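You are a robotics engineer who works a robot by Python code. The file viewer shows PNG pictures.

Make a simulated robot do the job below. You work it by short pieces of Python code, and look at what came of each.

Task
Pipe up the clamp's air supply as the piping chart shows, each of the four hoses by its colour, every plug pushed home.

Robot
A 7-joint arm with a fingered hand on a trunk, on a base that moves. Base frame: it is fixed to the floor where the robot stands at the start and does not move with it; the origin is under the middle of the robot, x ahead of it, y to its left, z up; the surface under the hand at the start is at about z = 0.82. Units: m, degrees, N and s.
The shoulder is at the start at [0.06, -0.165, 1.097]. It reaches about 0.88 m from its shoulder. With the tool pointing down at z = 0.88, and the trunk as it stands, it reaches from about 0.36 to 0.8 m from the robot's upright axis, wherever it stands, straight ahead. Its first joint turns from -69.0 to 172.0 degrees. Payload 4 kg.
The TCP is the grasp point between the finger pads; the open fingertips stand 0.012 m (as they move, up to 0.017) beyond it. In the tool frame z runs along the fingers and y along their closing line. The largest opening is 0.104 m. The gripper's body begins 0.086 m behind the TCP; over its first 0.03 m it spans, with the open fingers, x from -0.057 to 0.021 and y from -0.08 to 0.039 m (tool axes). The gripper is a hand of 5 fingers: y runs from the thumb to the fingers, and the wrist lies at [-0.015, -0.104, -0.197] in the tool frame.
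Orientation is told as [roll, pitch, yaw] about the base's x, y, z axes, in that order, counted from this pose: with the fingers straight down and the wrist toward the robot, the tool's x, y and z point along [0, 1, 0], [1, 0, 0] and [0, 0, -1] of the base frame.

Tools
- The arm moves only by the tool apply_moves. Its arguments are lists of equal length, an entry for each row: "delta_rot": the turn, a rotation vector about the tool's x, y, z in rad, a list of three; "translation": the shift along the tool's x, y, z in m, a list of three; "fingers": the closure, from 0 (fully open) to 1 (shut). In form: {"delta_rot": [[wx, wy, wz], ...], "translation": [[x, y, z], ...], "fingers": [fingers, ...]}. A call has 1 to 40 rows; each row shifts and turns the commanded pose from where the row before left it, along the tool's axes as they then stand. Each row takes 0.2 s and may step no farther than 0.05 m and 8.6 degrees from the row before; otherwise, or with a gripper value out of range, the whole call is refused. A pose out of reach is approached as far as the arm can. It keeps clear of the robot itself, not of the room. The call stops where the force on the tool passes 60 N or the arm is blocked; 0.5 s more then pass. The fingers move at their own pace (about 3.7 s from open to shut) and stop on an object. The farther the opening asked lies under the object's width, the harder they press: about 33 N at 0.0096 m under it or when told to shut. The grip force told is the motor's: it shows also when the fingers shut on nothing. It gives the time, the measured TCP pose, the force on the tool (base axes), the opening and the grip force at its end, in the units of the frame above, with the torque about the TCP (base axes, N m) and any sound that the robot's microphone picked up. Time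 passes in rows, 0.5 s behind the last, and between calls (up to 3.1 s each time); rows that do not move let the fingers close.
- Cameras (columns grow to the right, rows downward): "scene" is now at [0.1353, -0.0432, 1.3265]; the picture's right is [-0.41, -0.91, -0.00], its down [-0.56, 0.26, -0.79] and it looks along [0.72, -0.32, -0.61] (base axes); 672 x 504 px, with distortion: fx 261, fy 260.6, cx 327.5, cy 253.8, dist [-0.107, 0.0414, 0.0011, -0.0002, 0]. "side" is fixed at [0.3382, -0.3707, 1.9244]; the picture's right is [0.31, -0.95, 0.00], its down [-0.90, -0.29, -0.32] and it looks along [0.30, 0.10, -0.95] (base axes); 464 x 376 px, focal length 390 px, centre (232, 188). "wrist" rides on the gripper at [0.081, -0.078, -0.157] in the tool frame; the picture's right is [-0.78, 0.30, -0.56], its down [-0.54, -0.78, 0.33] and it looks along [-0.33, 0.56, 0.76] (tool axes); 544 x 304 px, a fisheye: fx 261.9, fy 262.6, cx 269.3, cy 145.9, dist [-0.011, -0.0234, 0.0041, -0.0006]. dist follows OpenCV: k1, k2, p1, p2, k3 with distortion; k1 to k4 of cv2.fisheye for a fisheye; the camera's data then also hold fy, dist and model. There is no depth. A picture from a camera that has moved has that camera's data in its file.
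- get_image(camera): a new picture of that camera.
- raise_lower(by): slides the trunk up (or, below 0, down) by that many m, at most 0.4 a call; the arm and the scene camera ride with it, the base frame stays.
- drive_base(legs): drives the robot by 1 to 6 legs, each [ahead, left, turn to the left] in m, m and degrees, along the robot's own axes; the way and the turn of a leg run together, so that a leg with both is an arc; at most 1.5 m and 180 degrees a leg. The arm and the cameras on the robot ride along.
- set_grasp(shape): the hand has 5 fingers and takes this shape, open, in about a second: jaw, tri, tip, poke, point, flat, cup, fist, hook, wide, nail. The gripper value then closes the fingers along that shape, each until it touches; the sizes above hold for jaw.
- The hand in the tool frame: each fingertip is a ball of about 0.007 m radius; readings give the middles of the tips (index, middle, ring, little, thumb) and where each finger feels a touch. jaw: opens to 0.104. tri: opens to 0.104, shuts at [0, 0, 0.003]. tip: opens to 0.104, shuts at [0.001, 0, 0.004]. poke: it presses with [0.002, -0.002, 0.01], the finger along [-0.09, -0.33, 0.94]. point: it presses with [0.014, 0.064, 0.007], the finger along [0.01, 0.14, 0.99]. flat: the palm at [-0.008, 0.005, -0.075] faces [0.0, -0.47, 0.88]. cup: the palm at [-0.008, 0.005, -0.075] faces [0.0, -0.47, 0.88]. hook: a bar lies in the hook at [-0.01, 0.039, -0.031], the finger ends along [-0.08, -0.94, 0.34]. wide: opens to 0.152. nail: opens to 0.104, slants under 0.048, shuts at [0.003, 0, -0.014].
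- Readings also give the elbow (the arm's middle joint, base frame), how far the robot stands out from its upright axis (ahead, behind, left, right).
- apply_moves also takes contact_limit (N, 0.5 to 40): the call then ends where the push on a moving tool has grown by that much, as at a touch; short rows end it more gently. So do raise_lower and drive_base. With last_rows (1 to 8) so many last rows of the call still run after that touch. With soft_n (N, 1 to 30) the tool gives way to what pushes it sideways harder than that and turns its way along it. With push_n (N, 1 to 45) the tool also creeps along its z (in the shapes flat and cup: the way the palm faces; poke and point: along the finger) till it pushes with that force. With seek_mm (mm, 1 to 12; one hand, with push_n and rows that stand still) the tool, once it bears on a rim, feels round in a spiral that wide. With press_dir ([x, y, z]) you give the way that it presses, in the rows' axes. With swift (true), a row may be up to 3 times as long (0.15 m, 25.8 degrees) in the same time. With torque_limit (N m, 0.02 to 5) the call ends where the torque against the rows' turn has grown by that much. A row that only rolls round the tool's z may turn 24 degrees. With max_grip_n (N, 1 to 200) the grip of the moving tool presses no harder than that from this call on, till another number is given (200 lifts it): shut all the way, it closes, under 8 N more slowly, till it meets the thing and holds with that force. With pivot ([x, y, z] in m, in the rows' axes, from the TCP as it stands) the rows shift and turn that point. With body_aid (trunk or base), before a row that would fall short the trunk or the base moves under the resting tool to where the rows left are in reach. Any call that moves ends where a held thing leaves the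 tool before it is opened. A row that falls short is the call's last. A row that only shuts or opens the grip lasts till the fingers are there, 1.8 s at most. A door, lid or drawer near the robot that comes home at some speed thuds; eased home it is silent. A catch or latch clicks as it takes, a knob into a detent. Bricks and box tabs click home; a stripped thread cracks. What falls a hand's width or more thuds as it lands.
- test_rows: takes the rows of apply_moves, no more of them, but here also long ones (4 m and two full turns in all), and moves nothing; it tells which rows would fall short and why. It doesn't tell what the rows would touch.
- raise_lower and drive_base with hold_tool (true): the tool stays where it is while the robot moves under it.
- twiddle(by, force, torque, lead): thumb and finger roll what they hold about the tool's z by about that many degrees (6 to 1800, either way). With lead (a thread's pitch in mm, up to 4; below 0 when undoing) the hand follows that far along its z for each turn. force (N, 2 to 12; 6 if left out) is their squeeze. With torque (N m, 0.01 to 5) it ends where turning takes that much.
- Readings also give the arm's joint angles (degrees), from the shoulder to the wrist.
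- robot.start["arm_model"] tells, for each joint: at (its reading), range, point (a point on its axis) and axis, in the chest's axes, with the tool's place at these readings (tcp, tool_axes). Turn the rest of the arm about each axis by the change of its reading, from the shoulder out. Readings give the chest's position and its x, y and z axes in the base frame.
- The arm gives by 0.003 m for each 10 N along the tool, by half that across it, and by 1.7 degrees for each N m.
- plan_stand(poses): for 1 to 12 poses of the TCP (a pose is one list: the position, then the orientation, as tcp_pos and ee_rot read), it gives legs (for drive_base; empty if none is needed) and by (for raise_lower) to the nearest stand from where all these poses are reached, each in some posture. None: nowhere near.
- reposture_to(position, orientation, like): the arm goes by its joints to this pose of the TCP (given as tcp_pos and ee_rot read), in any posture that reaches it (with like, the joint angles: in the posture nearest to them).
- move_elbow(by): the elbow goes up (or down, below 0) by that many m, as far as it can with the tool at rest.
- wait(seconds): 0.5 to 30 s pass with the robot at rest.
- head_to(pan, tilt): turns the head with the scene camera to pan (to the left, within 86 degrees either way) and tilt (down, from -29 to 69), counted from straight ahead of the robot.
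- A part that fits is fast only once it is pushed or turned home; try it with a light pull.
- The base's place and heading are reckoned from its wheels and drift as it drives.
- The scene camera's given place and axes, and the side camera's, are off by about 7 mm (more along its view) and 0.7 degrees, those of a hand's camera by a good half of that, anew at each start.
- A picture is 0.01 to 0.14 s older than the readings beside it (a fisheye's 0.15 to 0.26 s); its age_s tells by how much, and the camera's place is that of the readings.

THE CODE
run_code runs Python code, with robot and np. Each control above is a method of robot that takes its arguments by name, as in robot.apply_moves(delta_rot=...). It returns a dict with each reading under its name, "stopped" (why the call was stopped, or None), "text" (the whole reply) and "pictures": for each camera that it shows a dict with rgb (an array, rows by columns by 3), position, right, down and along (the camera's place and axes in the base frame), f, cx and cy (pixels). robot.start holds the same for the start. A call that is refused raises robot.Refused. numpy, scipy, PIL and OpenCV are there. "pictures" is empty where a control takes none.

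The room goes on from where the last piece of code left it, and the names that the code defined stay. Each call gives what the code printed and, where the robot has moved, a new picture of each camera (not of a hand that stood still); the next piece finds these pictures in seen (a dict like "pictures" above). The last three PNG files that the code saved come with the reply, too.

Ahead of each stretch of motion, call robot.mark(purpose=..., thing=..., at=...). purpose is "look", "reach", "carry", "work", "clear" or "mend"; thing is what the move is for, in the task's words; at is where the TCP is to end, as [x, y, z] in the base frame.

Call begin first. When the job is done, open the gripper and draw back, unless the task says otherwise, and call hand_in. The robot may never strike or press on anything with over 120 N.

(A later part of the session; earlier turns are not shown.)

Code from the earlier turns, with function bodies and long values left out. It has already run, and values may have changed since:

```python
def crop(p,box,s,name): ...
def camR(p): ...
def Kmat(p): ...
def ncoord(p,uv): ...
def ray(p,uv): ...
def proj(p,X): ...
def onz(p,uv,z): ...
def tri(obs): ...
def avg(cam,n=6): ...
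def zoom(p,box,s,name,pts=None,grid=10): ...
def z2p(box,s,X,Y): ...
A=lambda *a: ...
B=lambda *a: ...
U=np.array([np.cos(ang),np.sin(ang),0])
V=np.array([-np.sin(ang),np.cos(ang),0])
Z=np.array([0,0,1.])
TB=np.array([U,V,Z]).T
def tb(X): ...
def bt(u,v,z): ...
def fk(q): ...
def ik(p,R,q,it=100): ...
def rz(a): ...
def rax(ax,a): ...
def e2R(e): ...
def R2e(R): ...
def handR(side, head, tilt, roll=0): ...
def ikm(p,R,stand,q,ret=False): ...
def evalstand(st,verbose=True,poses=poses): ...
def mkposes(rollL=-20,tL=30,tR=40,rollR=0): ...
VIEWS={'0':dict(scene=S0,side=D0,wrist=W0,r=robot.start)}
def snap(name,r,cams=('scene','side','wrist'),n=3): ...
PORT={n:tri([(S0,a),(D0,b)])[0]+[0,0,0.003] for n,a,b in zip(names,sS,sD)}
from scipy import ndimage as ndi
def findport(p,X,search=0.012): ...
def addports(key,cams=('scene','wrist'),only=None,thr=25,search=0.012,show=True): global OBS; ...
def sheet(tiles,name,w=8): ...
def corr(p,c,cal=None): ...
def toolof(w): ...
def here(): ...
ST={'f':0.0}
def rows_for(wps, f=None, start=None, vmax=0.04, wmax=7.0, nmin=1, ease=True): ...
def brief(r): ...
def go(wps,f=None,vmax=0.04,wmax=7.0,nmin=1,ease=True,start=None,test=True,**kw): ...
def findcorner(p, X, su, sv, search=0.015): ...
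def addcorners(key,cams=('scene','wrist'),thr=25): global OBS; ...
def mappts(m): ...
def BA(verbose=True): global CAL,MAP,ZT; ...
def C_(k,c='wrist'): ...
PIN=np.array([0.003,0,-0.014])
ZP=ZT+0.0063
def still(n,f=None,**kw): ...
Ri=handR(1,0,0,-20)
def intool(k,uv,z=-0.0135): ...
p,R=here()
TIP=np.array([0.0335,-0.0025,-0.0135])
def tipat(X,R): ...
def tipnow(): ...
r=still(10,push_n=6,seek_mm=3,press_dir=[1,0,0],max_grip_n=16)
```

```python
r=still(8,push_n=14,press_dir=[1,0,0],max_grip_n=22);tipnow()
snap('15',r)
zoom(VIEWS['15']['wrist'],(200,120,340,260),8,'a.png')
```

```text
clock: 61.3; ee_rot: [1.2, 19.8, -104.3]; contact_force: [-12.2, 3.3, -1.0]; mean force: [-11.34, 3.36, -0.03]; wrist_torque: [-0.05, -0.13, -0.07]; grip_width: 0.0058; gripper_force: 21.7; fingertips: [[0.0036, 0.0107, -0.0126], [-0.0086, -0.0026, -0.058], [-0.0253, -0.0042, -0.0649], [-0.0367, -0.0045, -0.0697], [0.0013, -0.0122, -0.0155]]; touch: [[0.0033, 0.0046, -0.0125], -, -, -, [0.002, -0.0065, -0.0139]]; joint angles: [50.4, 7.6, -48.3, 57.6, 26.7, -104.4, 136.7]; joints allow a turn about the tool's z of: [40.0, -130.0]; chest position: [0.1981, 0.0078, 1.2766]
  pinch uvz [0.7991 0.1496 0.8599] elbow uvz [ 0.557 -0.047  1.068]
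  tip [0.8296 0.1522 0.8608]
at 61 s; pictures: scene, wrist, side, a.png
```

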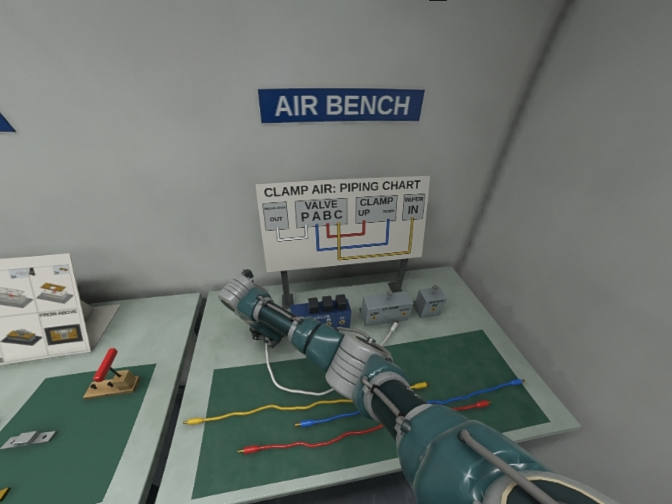

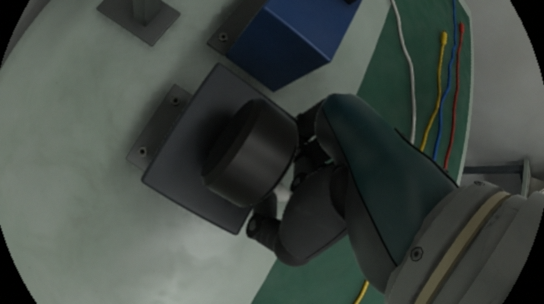

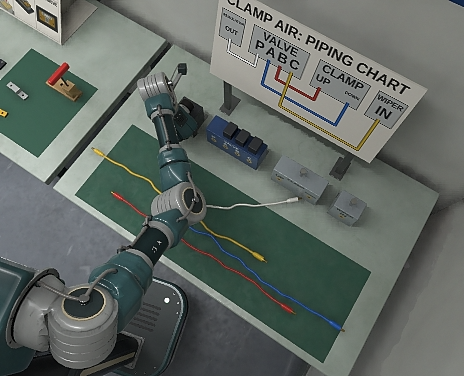

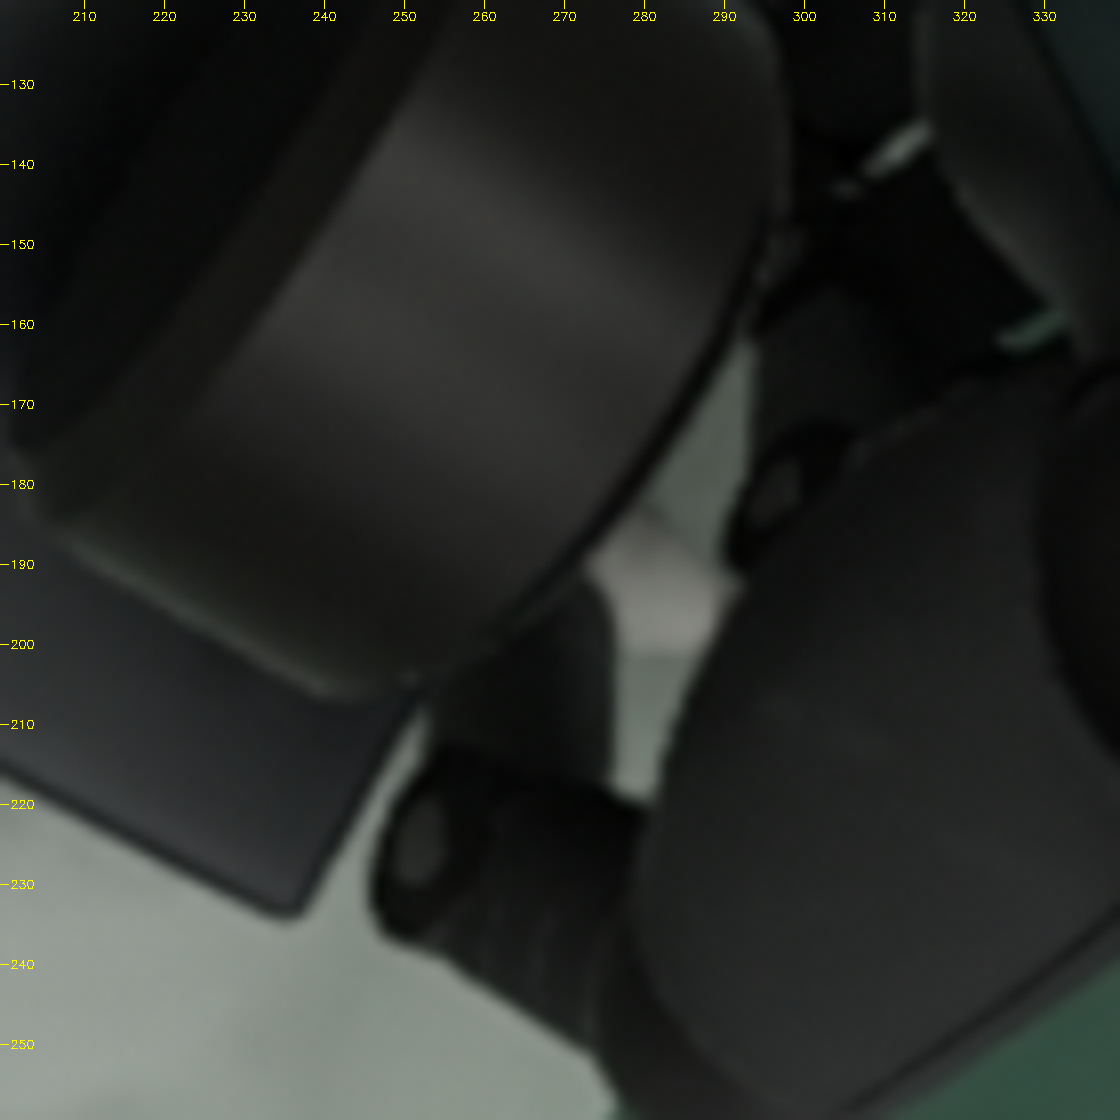

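```python
def fitbox(k,box,edges,z=0.903,show=None):
    # shift of the camera so that the top's edges (u0,u1,v0,v1) fit the picture
    c=C_(k);g=ndi.gaussian_filter(c['rgb'][...,1].astype(float),0.6);u0,u1,v0,v1=box;e=0.0006
    seg={'F':((u0,v1-0.002),(u0,v1-0.012),(-1,0)),'L':((u0+.003,v1),(u1-.003,v1),(0,1)),'B':((u1,v0+.003),(u1,v1-.003),(1,0)),'R':((u1-.012,v0),(u1-.002,v0),(0,-1))}
    ins=[];outs=[]
    for n in edges:
        a,b,o=seg[n];P_=np.linspace(a,b,12);ins+=[bt(*(q-e*np.array(o)),z) for q in P_];outs+=[bt(*(q+e*np.array(o)),z) for q in P_]
    ins=np.array(ins);outs=np.array(outs)
    def s(d):
        f=lambda X:ndi.map_coordinates(g,proj(c,X-TB@d)[:,::-1].T,order=1).mean();return f(ins)-f(outs)
    from scipy.optimize import minimize
    gx=np.arange(-.004,.0041,.001);d=min([np.array([a,b,h]) for a in gx for b in gx for h in gx],key=s)
    d=minimize(lambda x:s(x/1000),d*1000,method='Nelder-Mead',options=dict(initial_simplex=d*1000+np.r_[np.zeros((1,3)),np.eye(3)*.5])).x/1000
    return d
for k in ['12','13','14','15']:
    d=fitbox(k,(0.819,0.8728,0.1183,0.1867),'FLBR');p,R=toolof(VIEWS[k]['wrist']);r=VIEWS[k]['r']
    Cc=np.array(r['chest axes']).T;x,Rx,_,_=fk(np.array(r['joint angles']))
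    print(k,d,'tip',tb(p+R@TIP)+d,'read',tb(np.array(r['tcp_pos'])+R@TIP),'fk',tb(Cc@x+r['chest position']+R@TIP),r['robot x, y, heading'])
```

```text
12 [ 0.0005 -0.0001 -0.0011] tip [0.786  0.1552 0.8588] read [0.786  0.155  0.8607] fk [0.7846 0.1579 0.8615] [0.1974, 0.0093, -0.2]
13 [ 0.0005 -0.0017 -0.0016] tip [0.8201 0.1523 0.858 ] read [0.8201 0.1521 0.8614] fk [0.8195 0.155  0.8608] [0.1974, 0.0094, -0.2]
14 [-0.0007 -0.0006 -0.002 ] tip [0.8287 0.1514 0.8606] read [0.8298 0.1512 0.8624] fk [0.8289 0.1545 0.8645] [0.1974, 0.0094, -0.2]
15 [ 0.0007 -0.0004 -0.0007] tip [0.8302 0.1518 0.8601] read [0.8302 0.1514 0.8621] fk [0.8311 0.1539 0.8619] [0.1974, 0.0094, -0.2]
at 61 s; pictures: none, as the robot has not moved
```

```python
r=still(8,push_n=22,press_dir=[1,0,0],max_grip_n=28);tipnow()
snap('16',r)
k='16';d=fitbox(k,(0.819,0.8728,0.1183,0.1867),'FLBR');p,R=toolof(VIEWS[k]['wrist']);print(tb(p+R@TIP)+d)
zoom(VIEWS['16']['wrist'],(200,120,340,260),8,'a.png')
```

```text
clock: 63.2; ee_rot: [1.0, 19.7, -104.5]; contact_force: [-17.6, 5.4, -0.7]; mean force: [-15.05, 4.49, -0.47]; wrist_torque: [-0.09, -0.22, -0.2]; grip_width: 0.0056; gripper_force: 27.6; fingertips: [[0.0036, 0.0107, -0.0126], [-0.0086, -0.0026, -0.058], [-0.0253, -0.0042, -0.0649], [-0.0367, -0.0045, -0.0697], [-0.001, -0.011, -0.0156]]; touch: [[0.0019, 0.0055, -0.0123], -, -, -, [-0.0006, -0.0059, -0.014]]; joint angles: [51.6, 6.7, -48.2, 54.3, 26.6, -103.2, 135.6]; joints allow a turn about the tool's z of: [30.0, -130.0]; chest position: [0.1957, 0.0089, 1.2777]; heard: snap
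  pinch uvz [0.8087 0.1495 0.8599] elbow uvz [ 0.557 -0.038  1.078]
  tip [0.8392 0.1521 0.8608]
[0.8371 0.1521 0.8593]
at 63 s; pictures: scene, wrist, side, a.png
```

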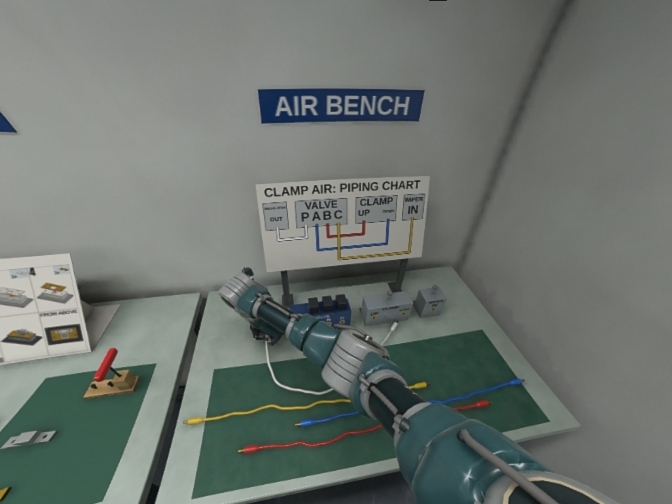

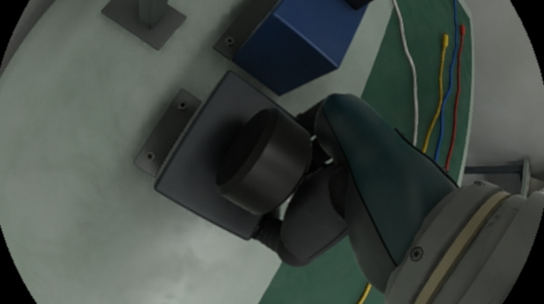

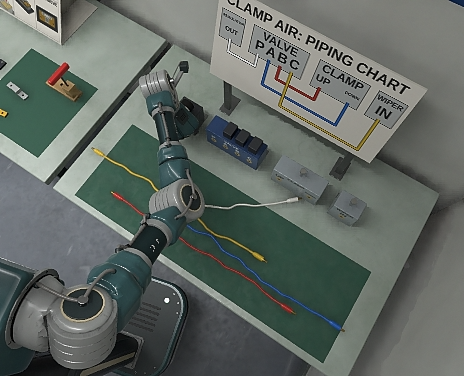

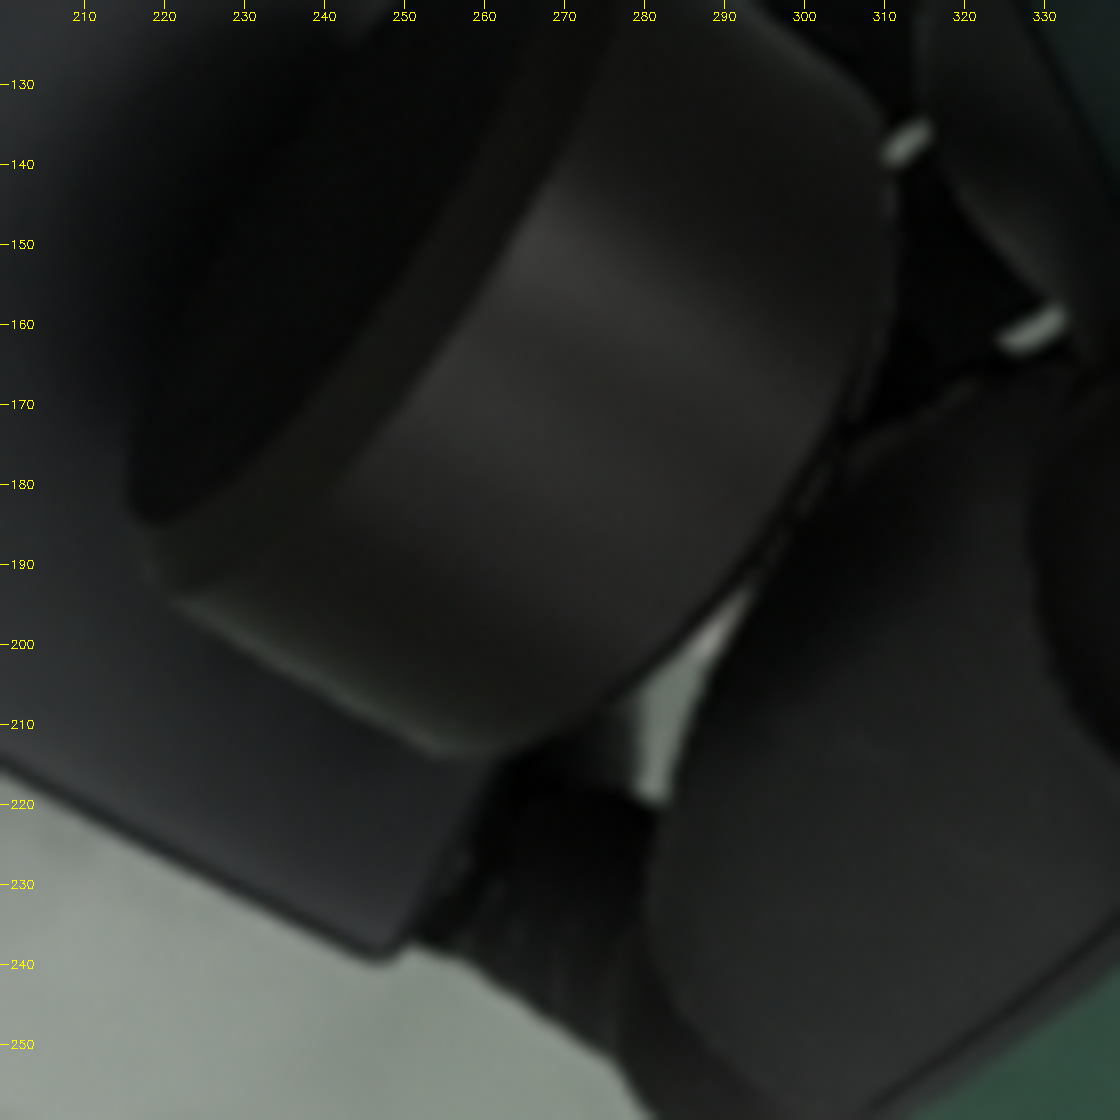

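```python
r=still(7,push_n=4,press_dir=[-1,0,0],max_grip_n=16);tipnow()
snap('17',r)
k='17';d=fitbox(k,(0.819,0.8728,0.1183,0.1867),'FLBR');p,R=toolof(VIEWS[k]['wrist']);print(tb(p+R@TIP)+d)
zoom(VIEWS['17']['side'],(230,150,340,240),10,'a.png')
zoom(VIEWS['17']['scene'],(340,280,450,370),10,'b.png')
```

```text
clock: 64.9; ee_rot: [1.2, 19.5, -104.4]; contact_force: [5.2, 1.0, -0.7]; mean force: [1.93, 1.71, -1.14]; wrist_torque: [-0.01, 0.09, 0.0]; grip_width: 0.0046; gripper_force: 16.1; fingertips: [[0.0057, 0.0095, -0.0137], [-0.0086, -0.0026, -0.058], [-0.0253, -0.0042, -0.0649], [-0.0367, -0.0045, -0.0697], [0.0035, -0.0122, -0.0145]]; touch: [[0.0061, 0.0051, -0.0134], -, -, -, [0.0028, -0.0066, -0.0136]]; joint angles: [50.2, 7.7, -48.0, 58.6, 26.1, -105.1, 136.9]; joints allow a turn about the tool's z of: [50.0, -130.0]; chest position: [0.2015, 0.0074, 1.2759]
  pinch uvz [0.8028 0.1481 0.8608] elbow uvz [ 0.556 -0.045  1.07 ]
  tip [0.8333 0.1507 0.8617]
[0.8328 0.1511 0.8609]
at 65 s; pictures: scene, wrist, side, a.png, b.png
```

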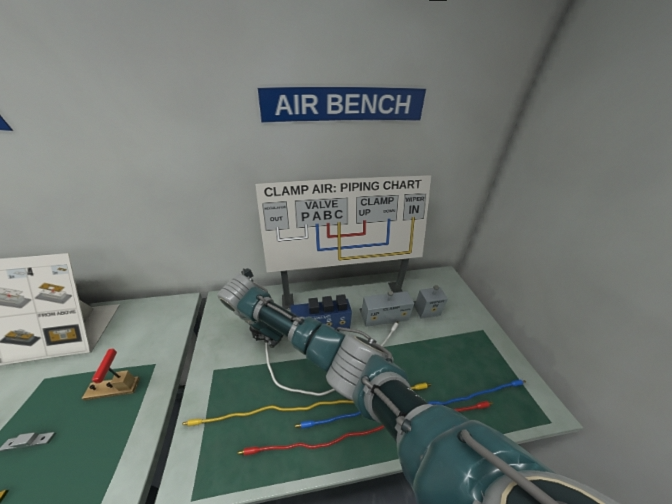

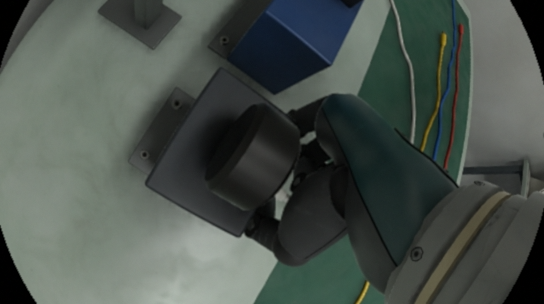

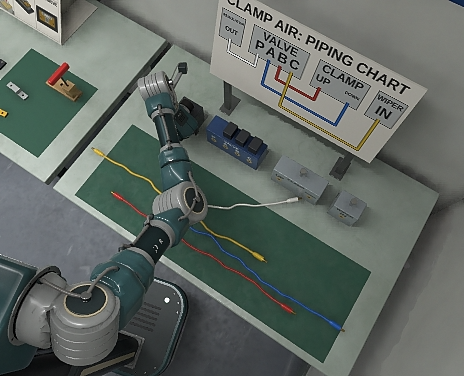

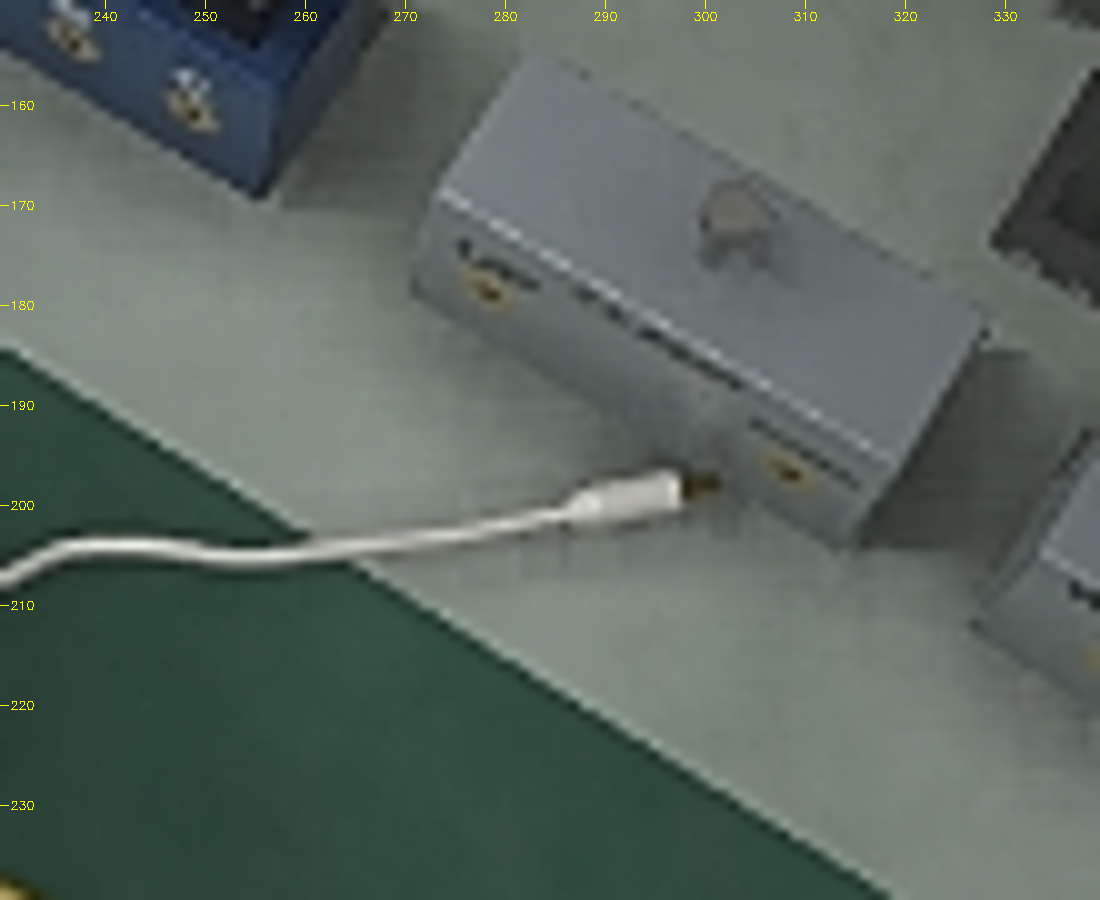

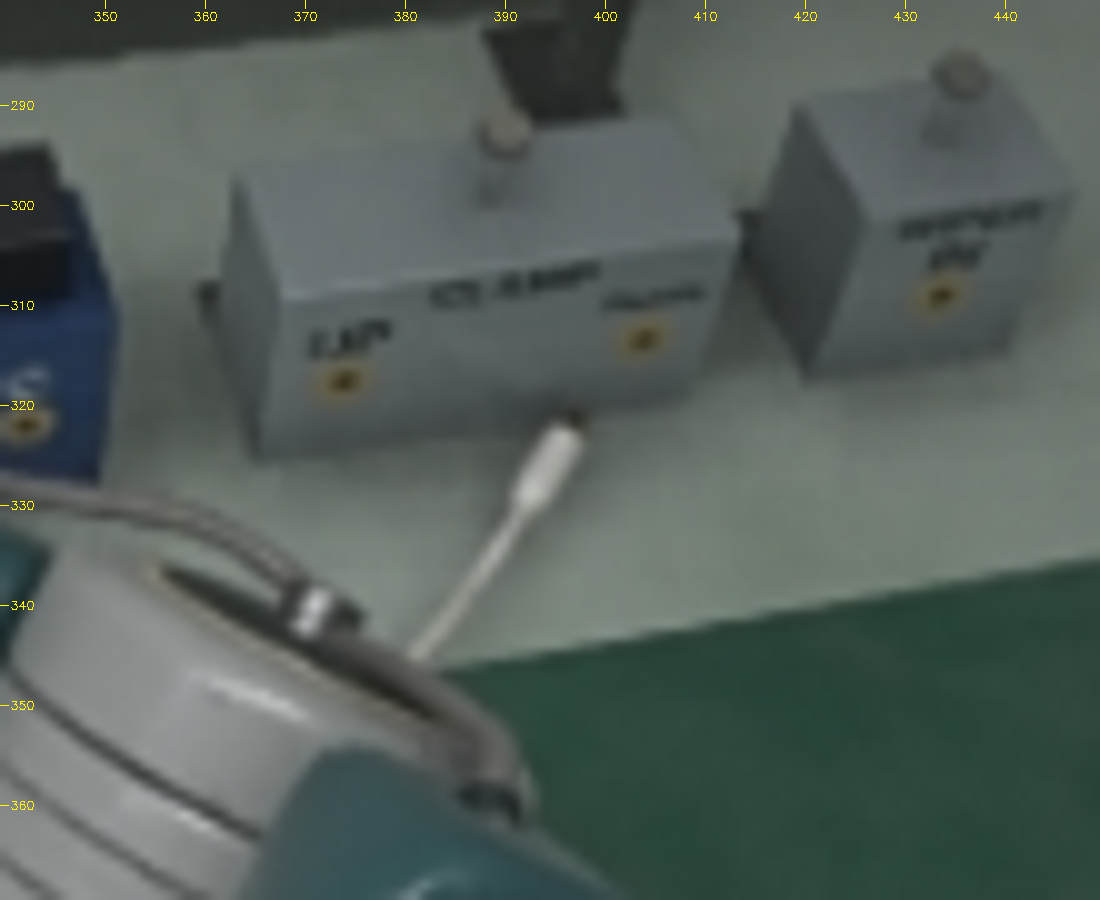

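```python
a=[tb(onz(C_('17','side'),z2p((230,150),10,*uv),ZP)) for uv in [(722,481),(682,488),(570,510),(450,532)]]
b=[tb(onz(C_('17','scene'),z2p((340,280),10,*uv),ZP)) for uv in [(580,412),(567,432),(522,507),(470,590)]]
print(a,b,sep='\n');print(np.degrees(np.arctan2(*(a[0]-a[2])[1::-1])),np.degrees(np.arctan2(*(b[0]-b[2])[1::-1])))
t=[]
for k,c,bx in [('0','scene',(480,0,640,100)),('0','side',(110,290,270,390)),('2','scene',(400,200,560,300)),('13','side',(100,30,260,130))]:
    p,R=toolof(VIEWS[k]['wrist']);cw=C_(k);o=cw['position']
    t.append(zoom(VIEWS[k][c],bx,5,None,proj(C_(k,c),[o,o+0.02*cw['along'],o-0.02*Z])))
sheet(t,'a.png',2)
for zc in [1.276,1.34,1.40]:
  for n,(u,v,h,roll) in dict(wR=(0.77,-0.21,-45,0),yR=(0.60,-0.25,-90,0),bR=(0.57,-0.45,-85,0),rR=(0.53,-0.39,-80,0),IN=(0.803,-0.385,0,0),P=(0.803,0.047,0,-15),yL=(0.62,0.1,90,0)).items():
    R=handR(1,h,0,roll);p=bt(u,v,0.827 if u<0.8 else 0.86)-R@PIN
    q,e,m,el=ikm(p,R,(0.191,0.059,0,zc),[35,10,-50,80,0,-80,120]);print(zc,n,q.round(0),round(e,4),round(m),el.round(2))
```

```text
[array([ 0.8181, -0.2653,  0.8265]), array([ 0.8098, -0.2565,  0.8265]), array([ 0.786 , -0.2323,  0.8265]), array([ 0.761 , -0.2062,  0.8265])]
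[array([ 0.8184, -0.2649,  0.8265]), array([ 0.8115, -0.2577,  0.8265]), array([ 0.7863, -0.233 ,  0.8265]), array([ 0.76  , -0.2066,  0.8265])]
-45.81923968280328 -44.74251372264664
1.276 wR [  42.   36.  -40.   55.   35. -114.  153.] 0.0 1 [ 0.53 -0.21  1.08]
1.276 yR [  71.   -8.  114.   85. -107.  -80.  121.] 0.0 15 [0.59 0.03 1.16]
1.276 bR [  3.  72. -27.  65.  78. -98. 172.] 0.0024 0 [ 0.39 -0.39  1.17]
1.276 rR [ -19.   55.   10.   86.   55. -114.  172.] 0.0172 0 [ 0.32 -0.37  1.09]
1.276 IN [ 40.  61. -54.  63.  38. -83. 111.] 0.0 32 [ 0.49 -0.33  1.15]
1.276 P [ 67.  28. -87.  68.  62. -93. 148.] 0.0 22 [ 0.6  -0.15  1.15]
1.276 yL [ 25.  37. -67. 116.   0. -86.  83.] 0.0 28 [ 0.46 -0.23  1.02]
1.34 wR [  37.   16.    2.   39.  -14. -105.  135.] 0.0 10 [ 0.52 -0.12  1.09]
1.34 yR [ 61.  -6. 111.  74. -99. -81. 126.] 0.0 17 [0.57 0.01 1.17]
1.34 bR [  10.   34.   32.   52.    1. -112.  142.] 0.0 3 [ 0.4  -0.26  1.07]
1.34 rR [   7.   16.   47.   75.  -22. -115.  129.] 0.0133 0 [ 0.37 -0.17  1.02]
1.34 IN [ 34.  51. -43.  52.  28. -77. 107.] 0.0 38 [ 0.49 -0.29  1.16]
1.34 P [ 53.  22. -70.  58.  45. -93. 141.] 0.0 22 [ 0.57 -0.12  1.15]
1.34 yL [ 18.  33. -64. 105.  -6. -76.  83.] 0.0 39 [ 0.43 -0.22  1.06]
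1.4 wR [ 52.  16. -14.   2.  -2. -82. 141.] 0.0089 0 [ 0.55 -0.11  1.18]
1.4 yR [ 51.  -3. 105.  61. -90. -83. 133.] 0.0 20 [ 0.54 -0.01  1.18]
1.4 bR [ 20.  32.  43.  33. -17. -97. 139.] 0.0 18 [ 0.45 -0.24  1.14]
1.4 rR [ 25.   7.  76.  63. -56. -94. 118.] 0.0 21 [ 0.45 -0.11  1.1 ]
1.4 IN [ 35.  41. -37.  34.  19. -67. 104.] 0.0 32 [ 0.5  -0.25  1.19]
1.4 P [ 46.  14. -57.  45.  30. -87. 133.] 0.0 28 [ 0.55 -0.08  1.18]
1.4 yL [ 16.  29. -65.  94. -11. -68.  85.] 0.0 47 [ 0.42 -0.21  1.11]
at 65 s; pictures: a.png
```

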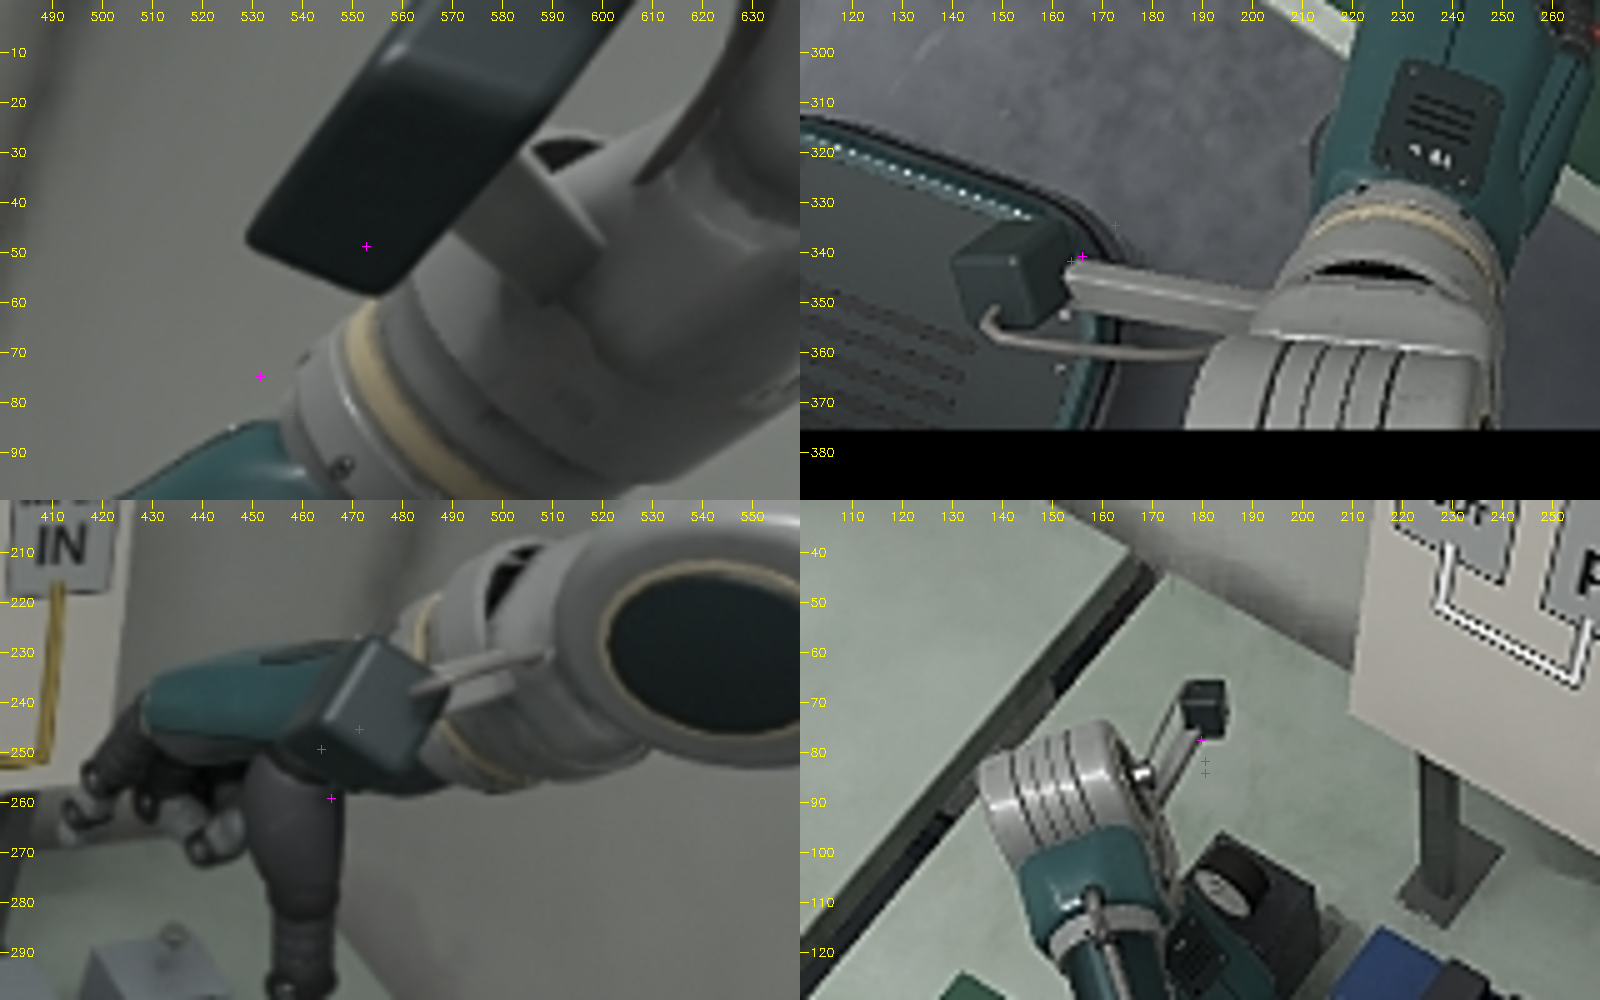

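```python
def release(f=0.77):
    p,R=here();robot.mark(purpose='clear',thing='seated plug',at=(p+R@np.array([-0.012,0,-0.022])).tolist())
    r=robot.apply_moves(delta_rot=[[0,0,0]]*3,translation=[[0,0,0],[-0.005,0,-0.007],[-0.007,0,-0.015]],fingers=[f]*3,max_grip_n=16);ST['f']=f;brief(r)
release()
d=rz(-45.5)@U;ph=bt(0.818,-0.265,0.85)-0.072*d
robot.mark(purpose='reach',thing='white hose, free end',at=[ph[0],ph[1],0.814])
r=robot.raise_lower(by=0.07);brief(r)
Rg=handR(1,-45,0,0)
r=go([(bt(0.755,-0.02,0.93),handR(1,-15,0,-12)),(ph+0.03*Z-0.008*U+0.02*V,handR(1,-42,0,-2)),(ph,Rg)])
snap('18',r)
zoom(VIEWS['18']['wrist'],(120,60,360,280),5,'a.png',grid=20)
zoom(VIEWS['18']['side'],(150,80,230,160),12,'b.png')
zoom(VIEWS['18']['scene'],(230,290,310,370),12,'c.png')
```

```text
clock: 67.3; ee_rot: [1.4, 19.4, -104.3]; contact_force: [0.0, -0.2, -1.0]; wrist_torque: [0.03, -0.01, -0.01]; grip_width: 0.0242; gripper_force: 0.1; fingertips: [[0.0021, 0.0202, -0.013], [-0.0088, -0.0031, -0.0479], [-0.0248, -0.0068, -0.0568], [-0.037, -0.0076, -0.062], [0.0019, -0.0196, -0.0144]]; joint angles: [50.3, 11.5, -50.7, 66.4, 30.5, -109.1, 140.4]; joints allow a turn about the tool's z of: [60.0, -140.0]; chest position: [0.2008, 0.0079, 1.2786]
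  pinch uvz [0.7876 0.1403 0.8829] elbow uvz [ 0.558 -0.07   1.073]
clock: 68.8; ee_rot: [1.2, 19.4, -104.3]; contact_force: [-0.3, -0.6, 0.7]; wrist_torque: [-0.02, 0.01, 0.02]; grip_width: 0.0242; gripper_force: 0.0; fingertips: [[0.0021, 0.0202, -0.013], [-0.0088, -0.0031, -0.0479], [-0.0248, -0.0068, -0.0568], [-0.037, -0.0076, -0.062], [0.0019, -0.0196, -0.0144]]; joint angles: [50.4, 11.5, -50.8, 66.2, 30.7, -109.0, 140.4]; chest position: [0.2006, 0.0076, 1.3466]
  pinch uvz [0.7889 0.1414 0.951 ] elbow uvz [ 0.559 -0.067  1.143]
11 rows
clock: 71.5; ee_rot: [-0.1, 0.3, -149.8]; contact_force: [0.3, 0.6, -0.1]; wrist_torque: [0.01, 0.01, 0.01]; grip_width: 0.0242; gripper_force: 0.1; fingertips: [[0.0021, 0.0202, -0.013], [-0.0088, -0.0031, -0.0479], [-0.0248, -0.0068, -0.0568], [-0.037, -0.0076, -0.062], [0.0019, -0.0196, -0.0144]]; joint angles: [42.0, 32.8, -43.1, 45.9, 34.4, -106.2, 152.0]; joints allow a turn about the tool's z of: [30.0, -150.0]; chest position: [0.1997, 0.0052, 1.3471]
  pinch uvz [ 0.7686 -0.2148  0.8487] elbow uvz [ 0.534 -0.199  1.136]
  err mm [ 1.1 -1.2 -1.3] deg [ 0.29  0.05 -0.04]
at 72 s; pictures: scene, wrist, side, a.png, b.png, c.png
```

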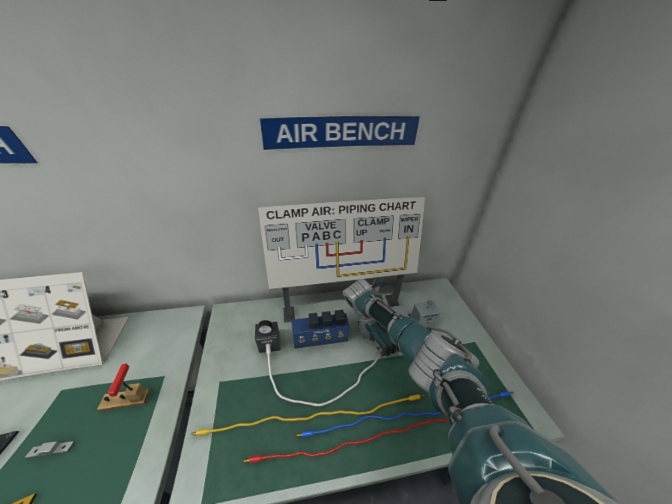

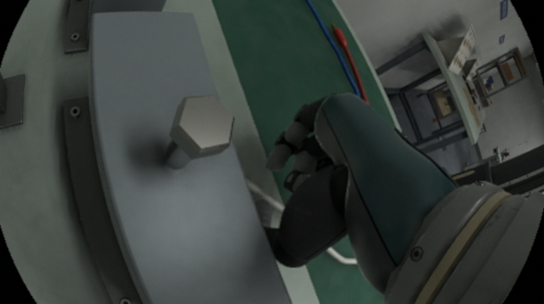

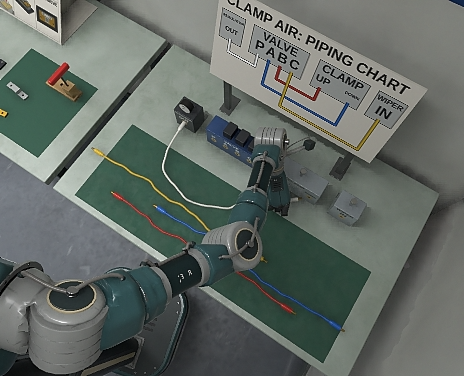

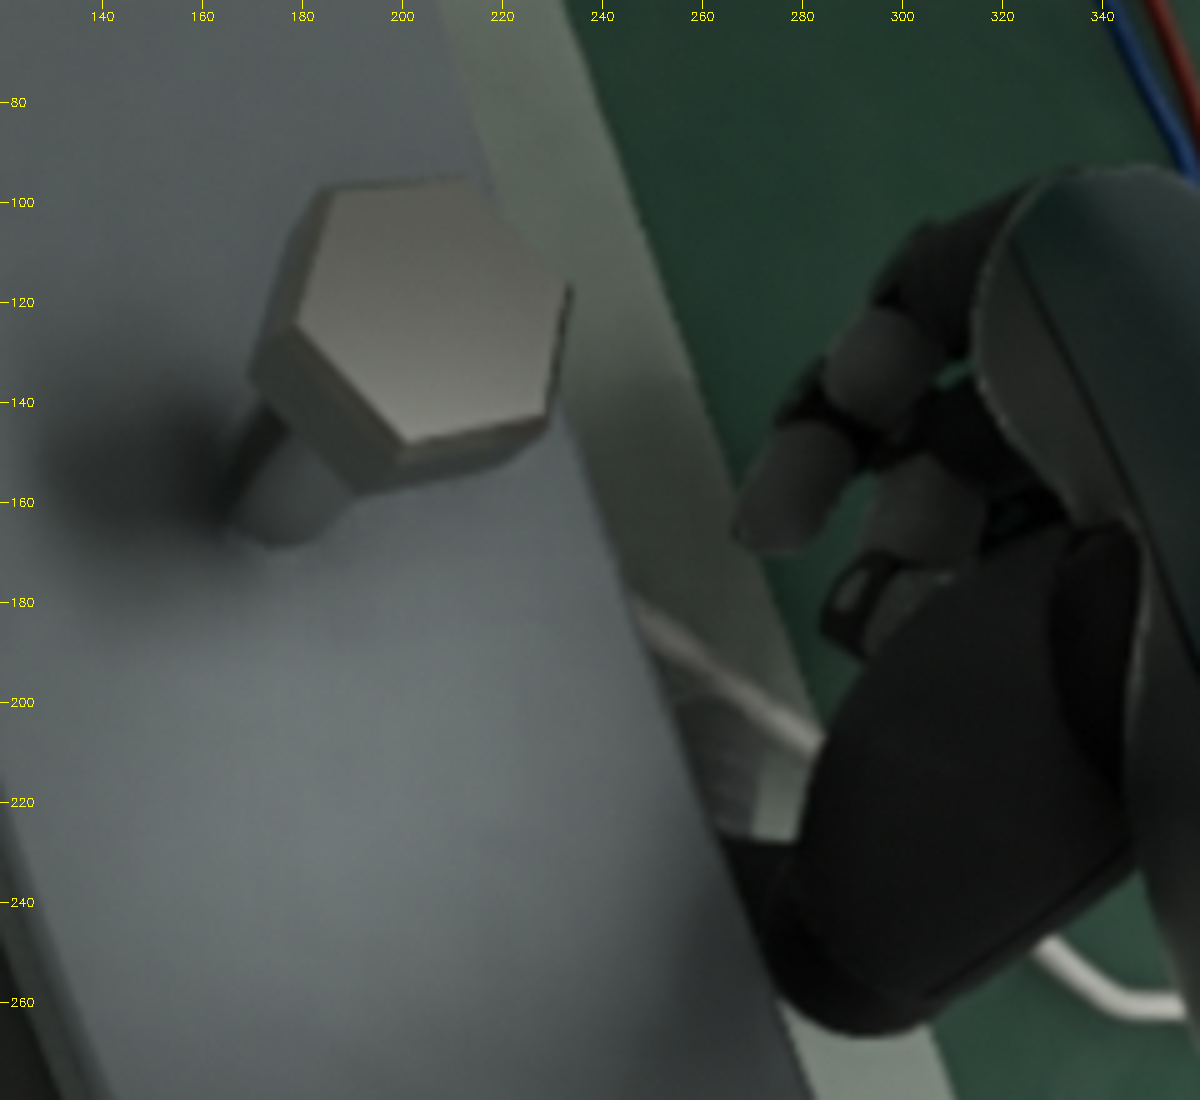

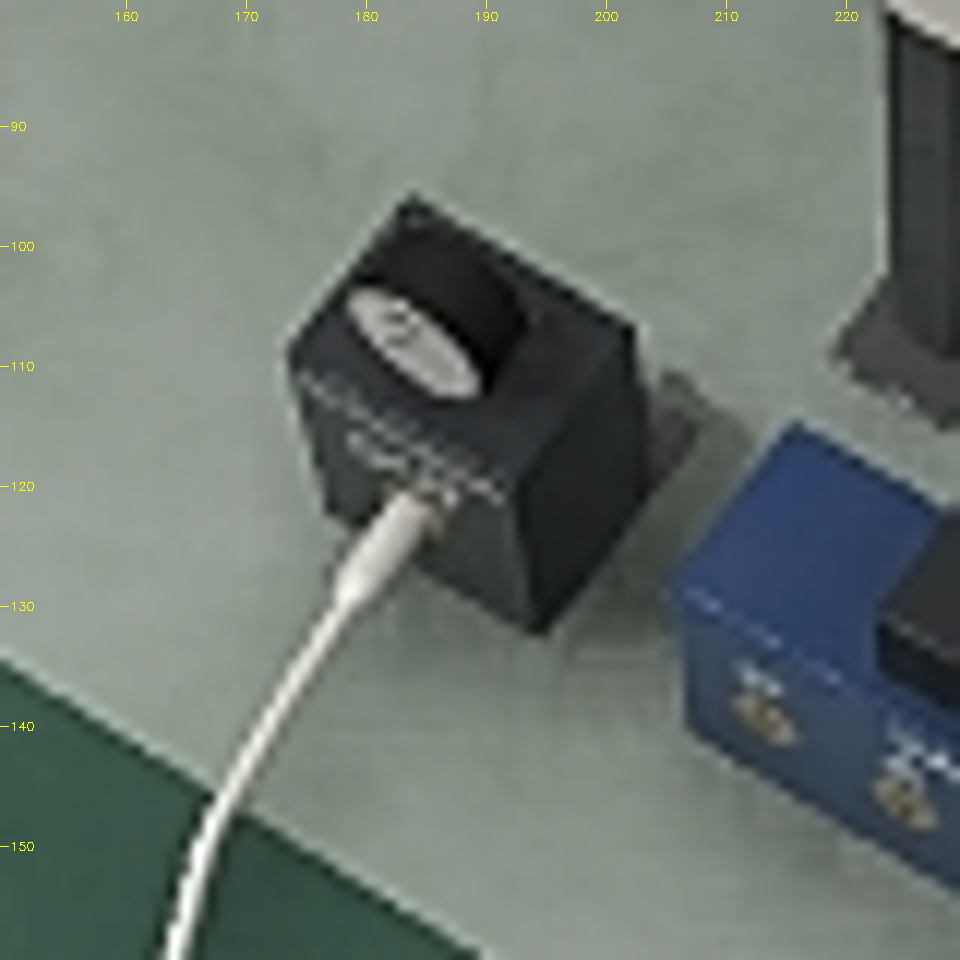

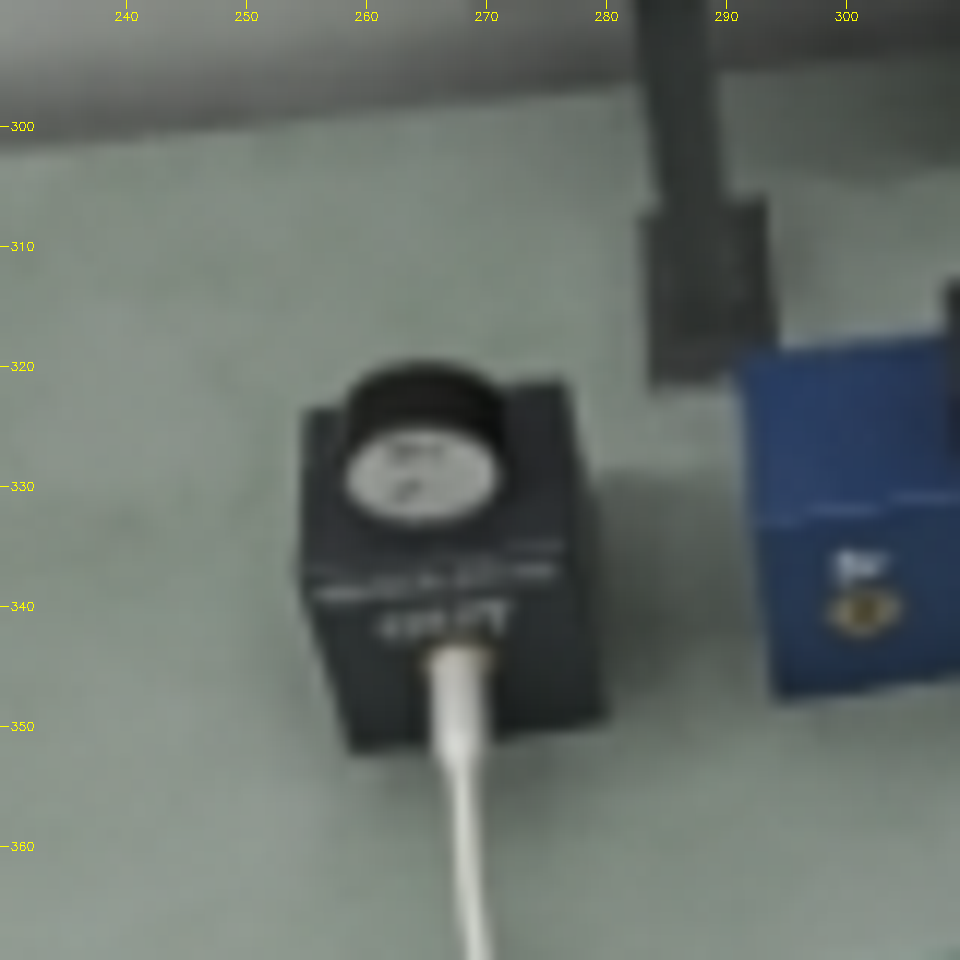

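```python
h=[tb(onz(C_('18'),z2p((120,60),5,*uv),ZT+0.005)) for uv in [(660,630),(805,740)]];print(h)
hp=bt(*((h[0]+h[1])/2));hp=hp+d*((ph-hp)@d);hp[2]=0.828;print(tb(hp))
r=go([(hp,Rg)],f=0.85,vmax=0.005,ease=False,contact_limit=3)
if tb(here()[0]+Rg@PIN)[2]<0.831:
    r=still(3,f=1.0,push_n=2,max_grip_n=6)
    robot.mark(purpose='work',thing='white hose: slide its free plug clear of the clamp block',at=(hp-0.05*U-0.012*Z).tolist())
    r=go([(hp-0.01*U+0.002*Z,Rg),(hp-0.052*U+0.01*V+0.002*Z,handR(1,-40,0,0))],vmax=0.012)
snap('19',r)
zoom(VIEWS['19']['wrist'],(120,60,360,280),5,'a.png',grid=20)
zoom(VIEWS['19']['side'],(220,140,340,250),9,'b.png')
```

```text
[array([ 0.7663, -0.2177,  0.8252]), array([ 0.7472, -0.1935,  0.8252])]
[ 0.7661 -0.2151  0.828 ]
5 rows
clock: 73.0; ee_rot: [-0.1, 0.3, -149.8]; contact_force: [-0.6, -0.3, -0.8]; wrist_torque: [-0.01, 0.01, -0.04]; grip_width: 0.0154; gripper_force: 0.1; fingertips: [[0.0027, 0.0151, -0.0148], [-0.009, -0.004, -0.0469], [-0.0248, -0.0068, -0.0568], [-0.0378, -0.0075, -0.0625], [0.0035, -0.015, -0.0151]]; joint angles: [41.9, 30.7, -43.5, 41.0, 33.4, -102.5, 151.1]; joints allow a turn about the tool's z of: [20.0, -160.0]; chest position: [0.1998, 0.0053, 1.3471]
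  pinch uvz [ 0.7654 -0.2151  0.8271] elbow uvz [ 0.534 -0.187  1.132]
  err mm [-0.7  0.  -0.9] deg [0.18 0.03 0.07]
clock: 75.2; ee_rot: [-0.1, 0.2, -149.8]; contact_force: [-0.5, -0.9, 1.5]; mean force: [-0.27, -0.1, 1.58]; wrist_torque: [0.01, 0.0, 0.02]; grip_width: 0.0; gripper_force: 6.3; fingertips: [[0.0041, 0.0064, -0.0135], [-0.0077, -0.0034, -0.0558], [-0.0253, -0.0066, -0.063], [-0.0373, -0.0063, -0.0682], [0.0024, -0.0101, -0.0145]]; touch: [[0.0071, 0.0098, -0.0066], -, -, -, -]; joint angles: [41.8, 30.8, -43.4, 41.2, 33.4, -102.6, 151.2]; joints allow a turn about the tool's z of: [20.0, -150.0]; chest position: [0.1996, 0.0053, 1.3471]
  pinch uvz [ 0.766  -0.2154  0.8271] elbow uvz [ 0.532 -0.188  1.132]
6 rows
clock: 76.8; ee_rot: [0.4, -0.1, -145.1]; contact_force: [-1.0, -0.3, 0.2]; wrist_torque: [-0.01, 0.03, 0.0]; grip_width: 0.0; gripper_force: 5.5; fingertips: [[0.0041, 0.0064, -0.0135], [-0.0085, -0.0035, -0.059], [-0.0261, -0.0046, -0.0655], [-0.037, -0.0045, -0.07], [0.0024, -0.0101, -0.0145]]; joint angles: [30.4, 37.5, -41.6, 64.3, 34.7, -108.6, 157.5]; joints allow a turn about the tool's z of: [40.0, -160.0]; chest position: [0.1996, 0.0051, 1.3463]
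  pinch uvz [ 0.7119 -0.2044  0.8298] elbow uvz [ 0.484 -0.235  1.115]
  err mm [-2.2  0.7 -0.2] deg [-0.34  0.06 -0.28]
at 77 s; pictures: scene, wrist, side, a.png, b.png
```

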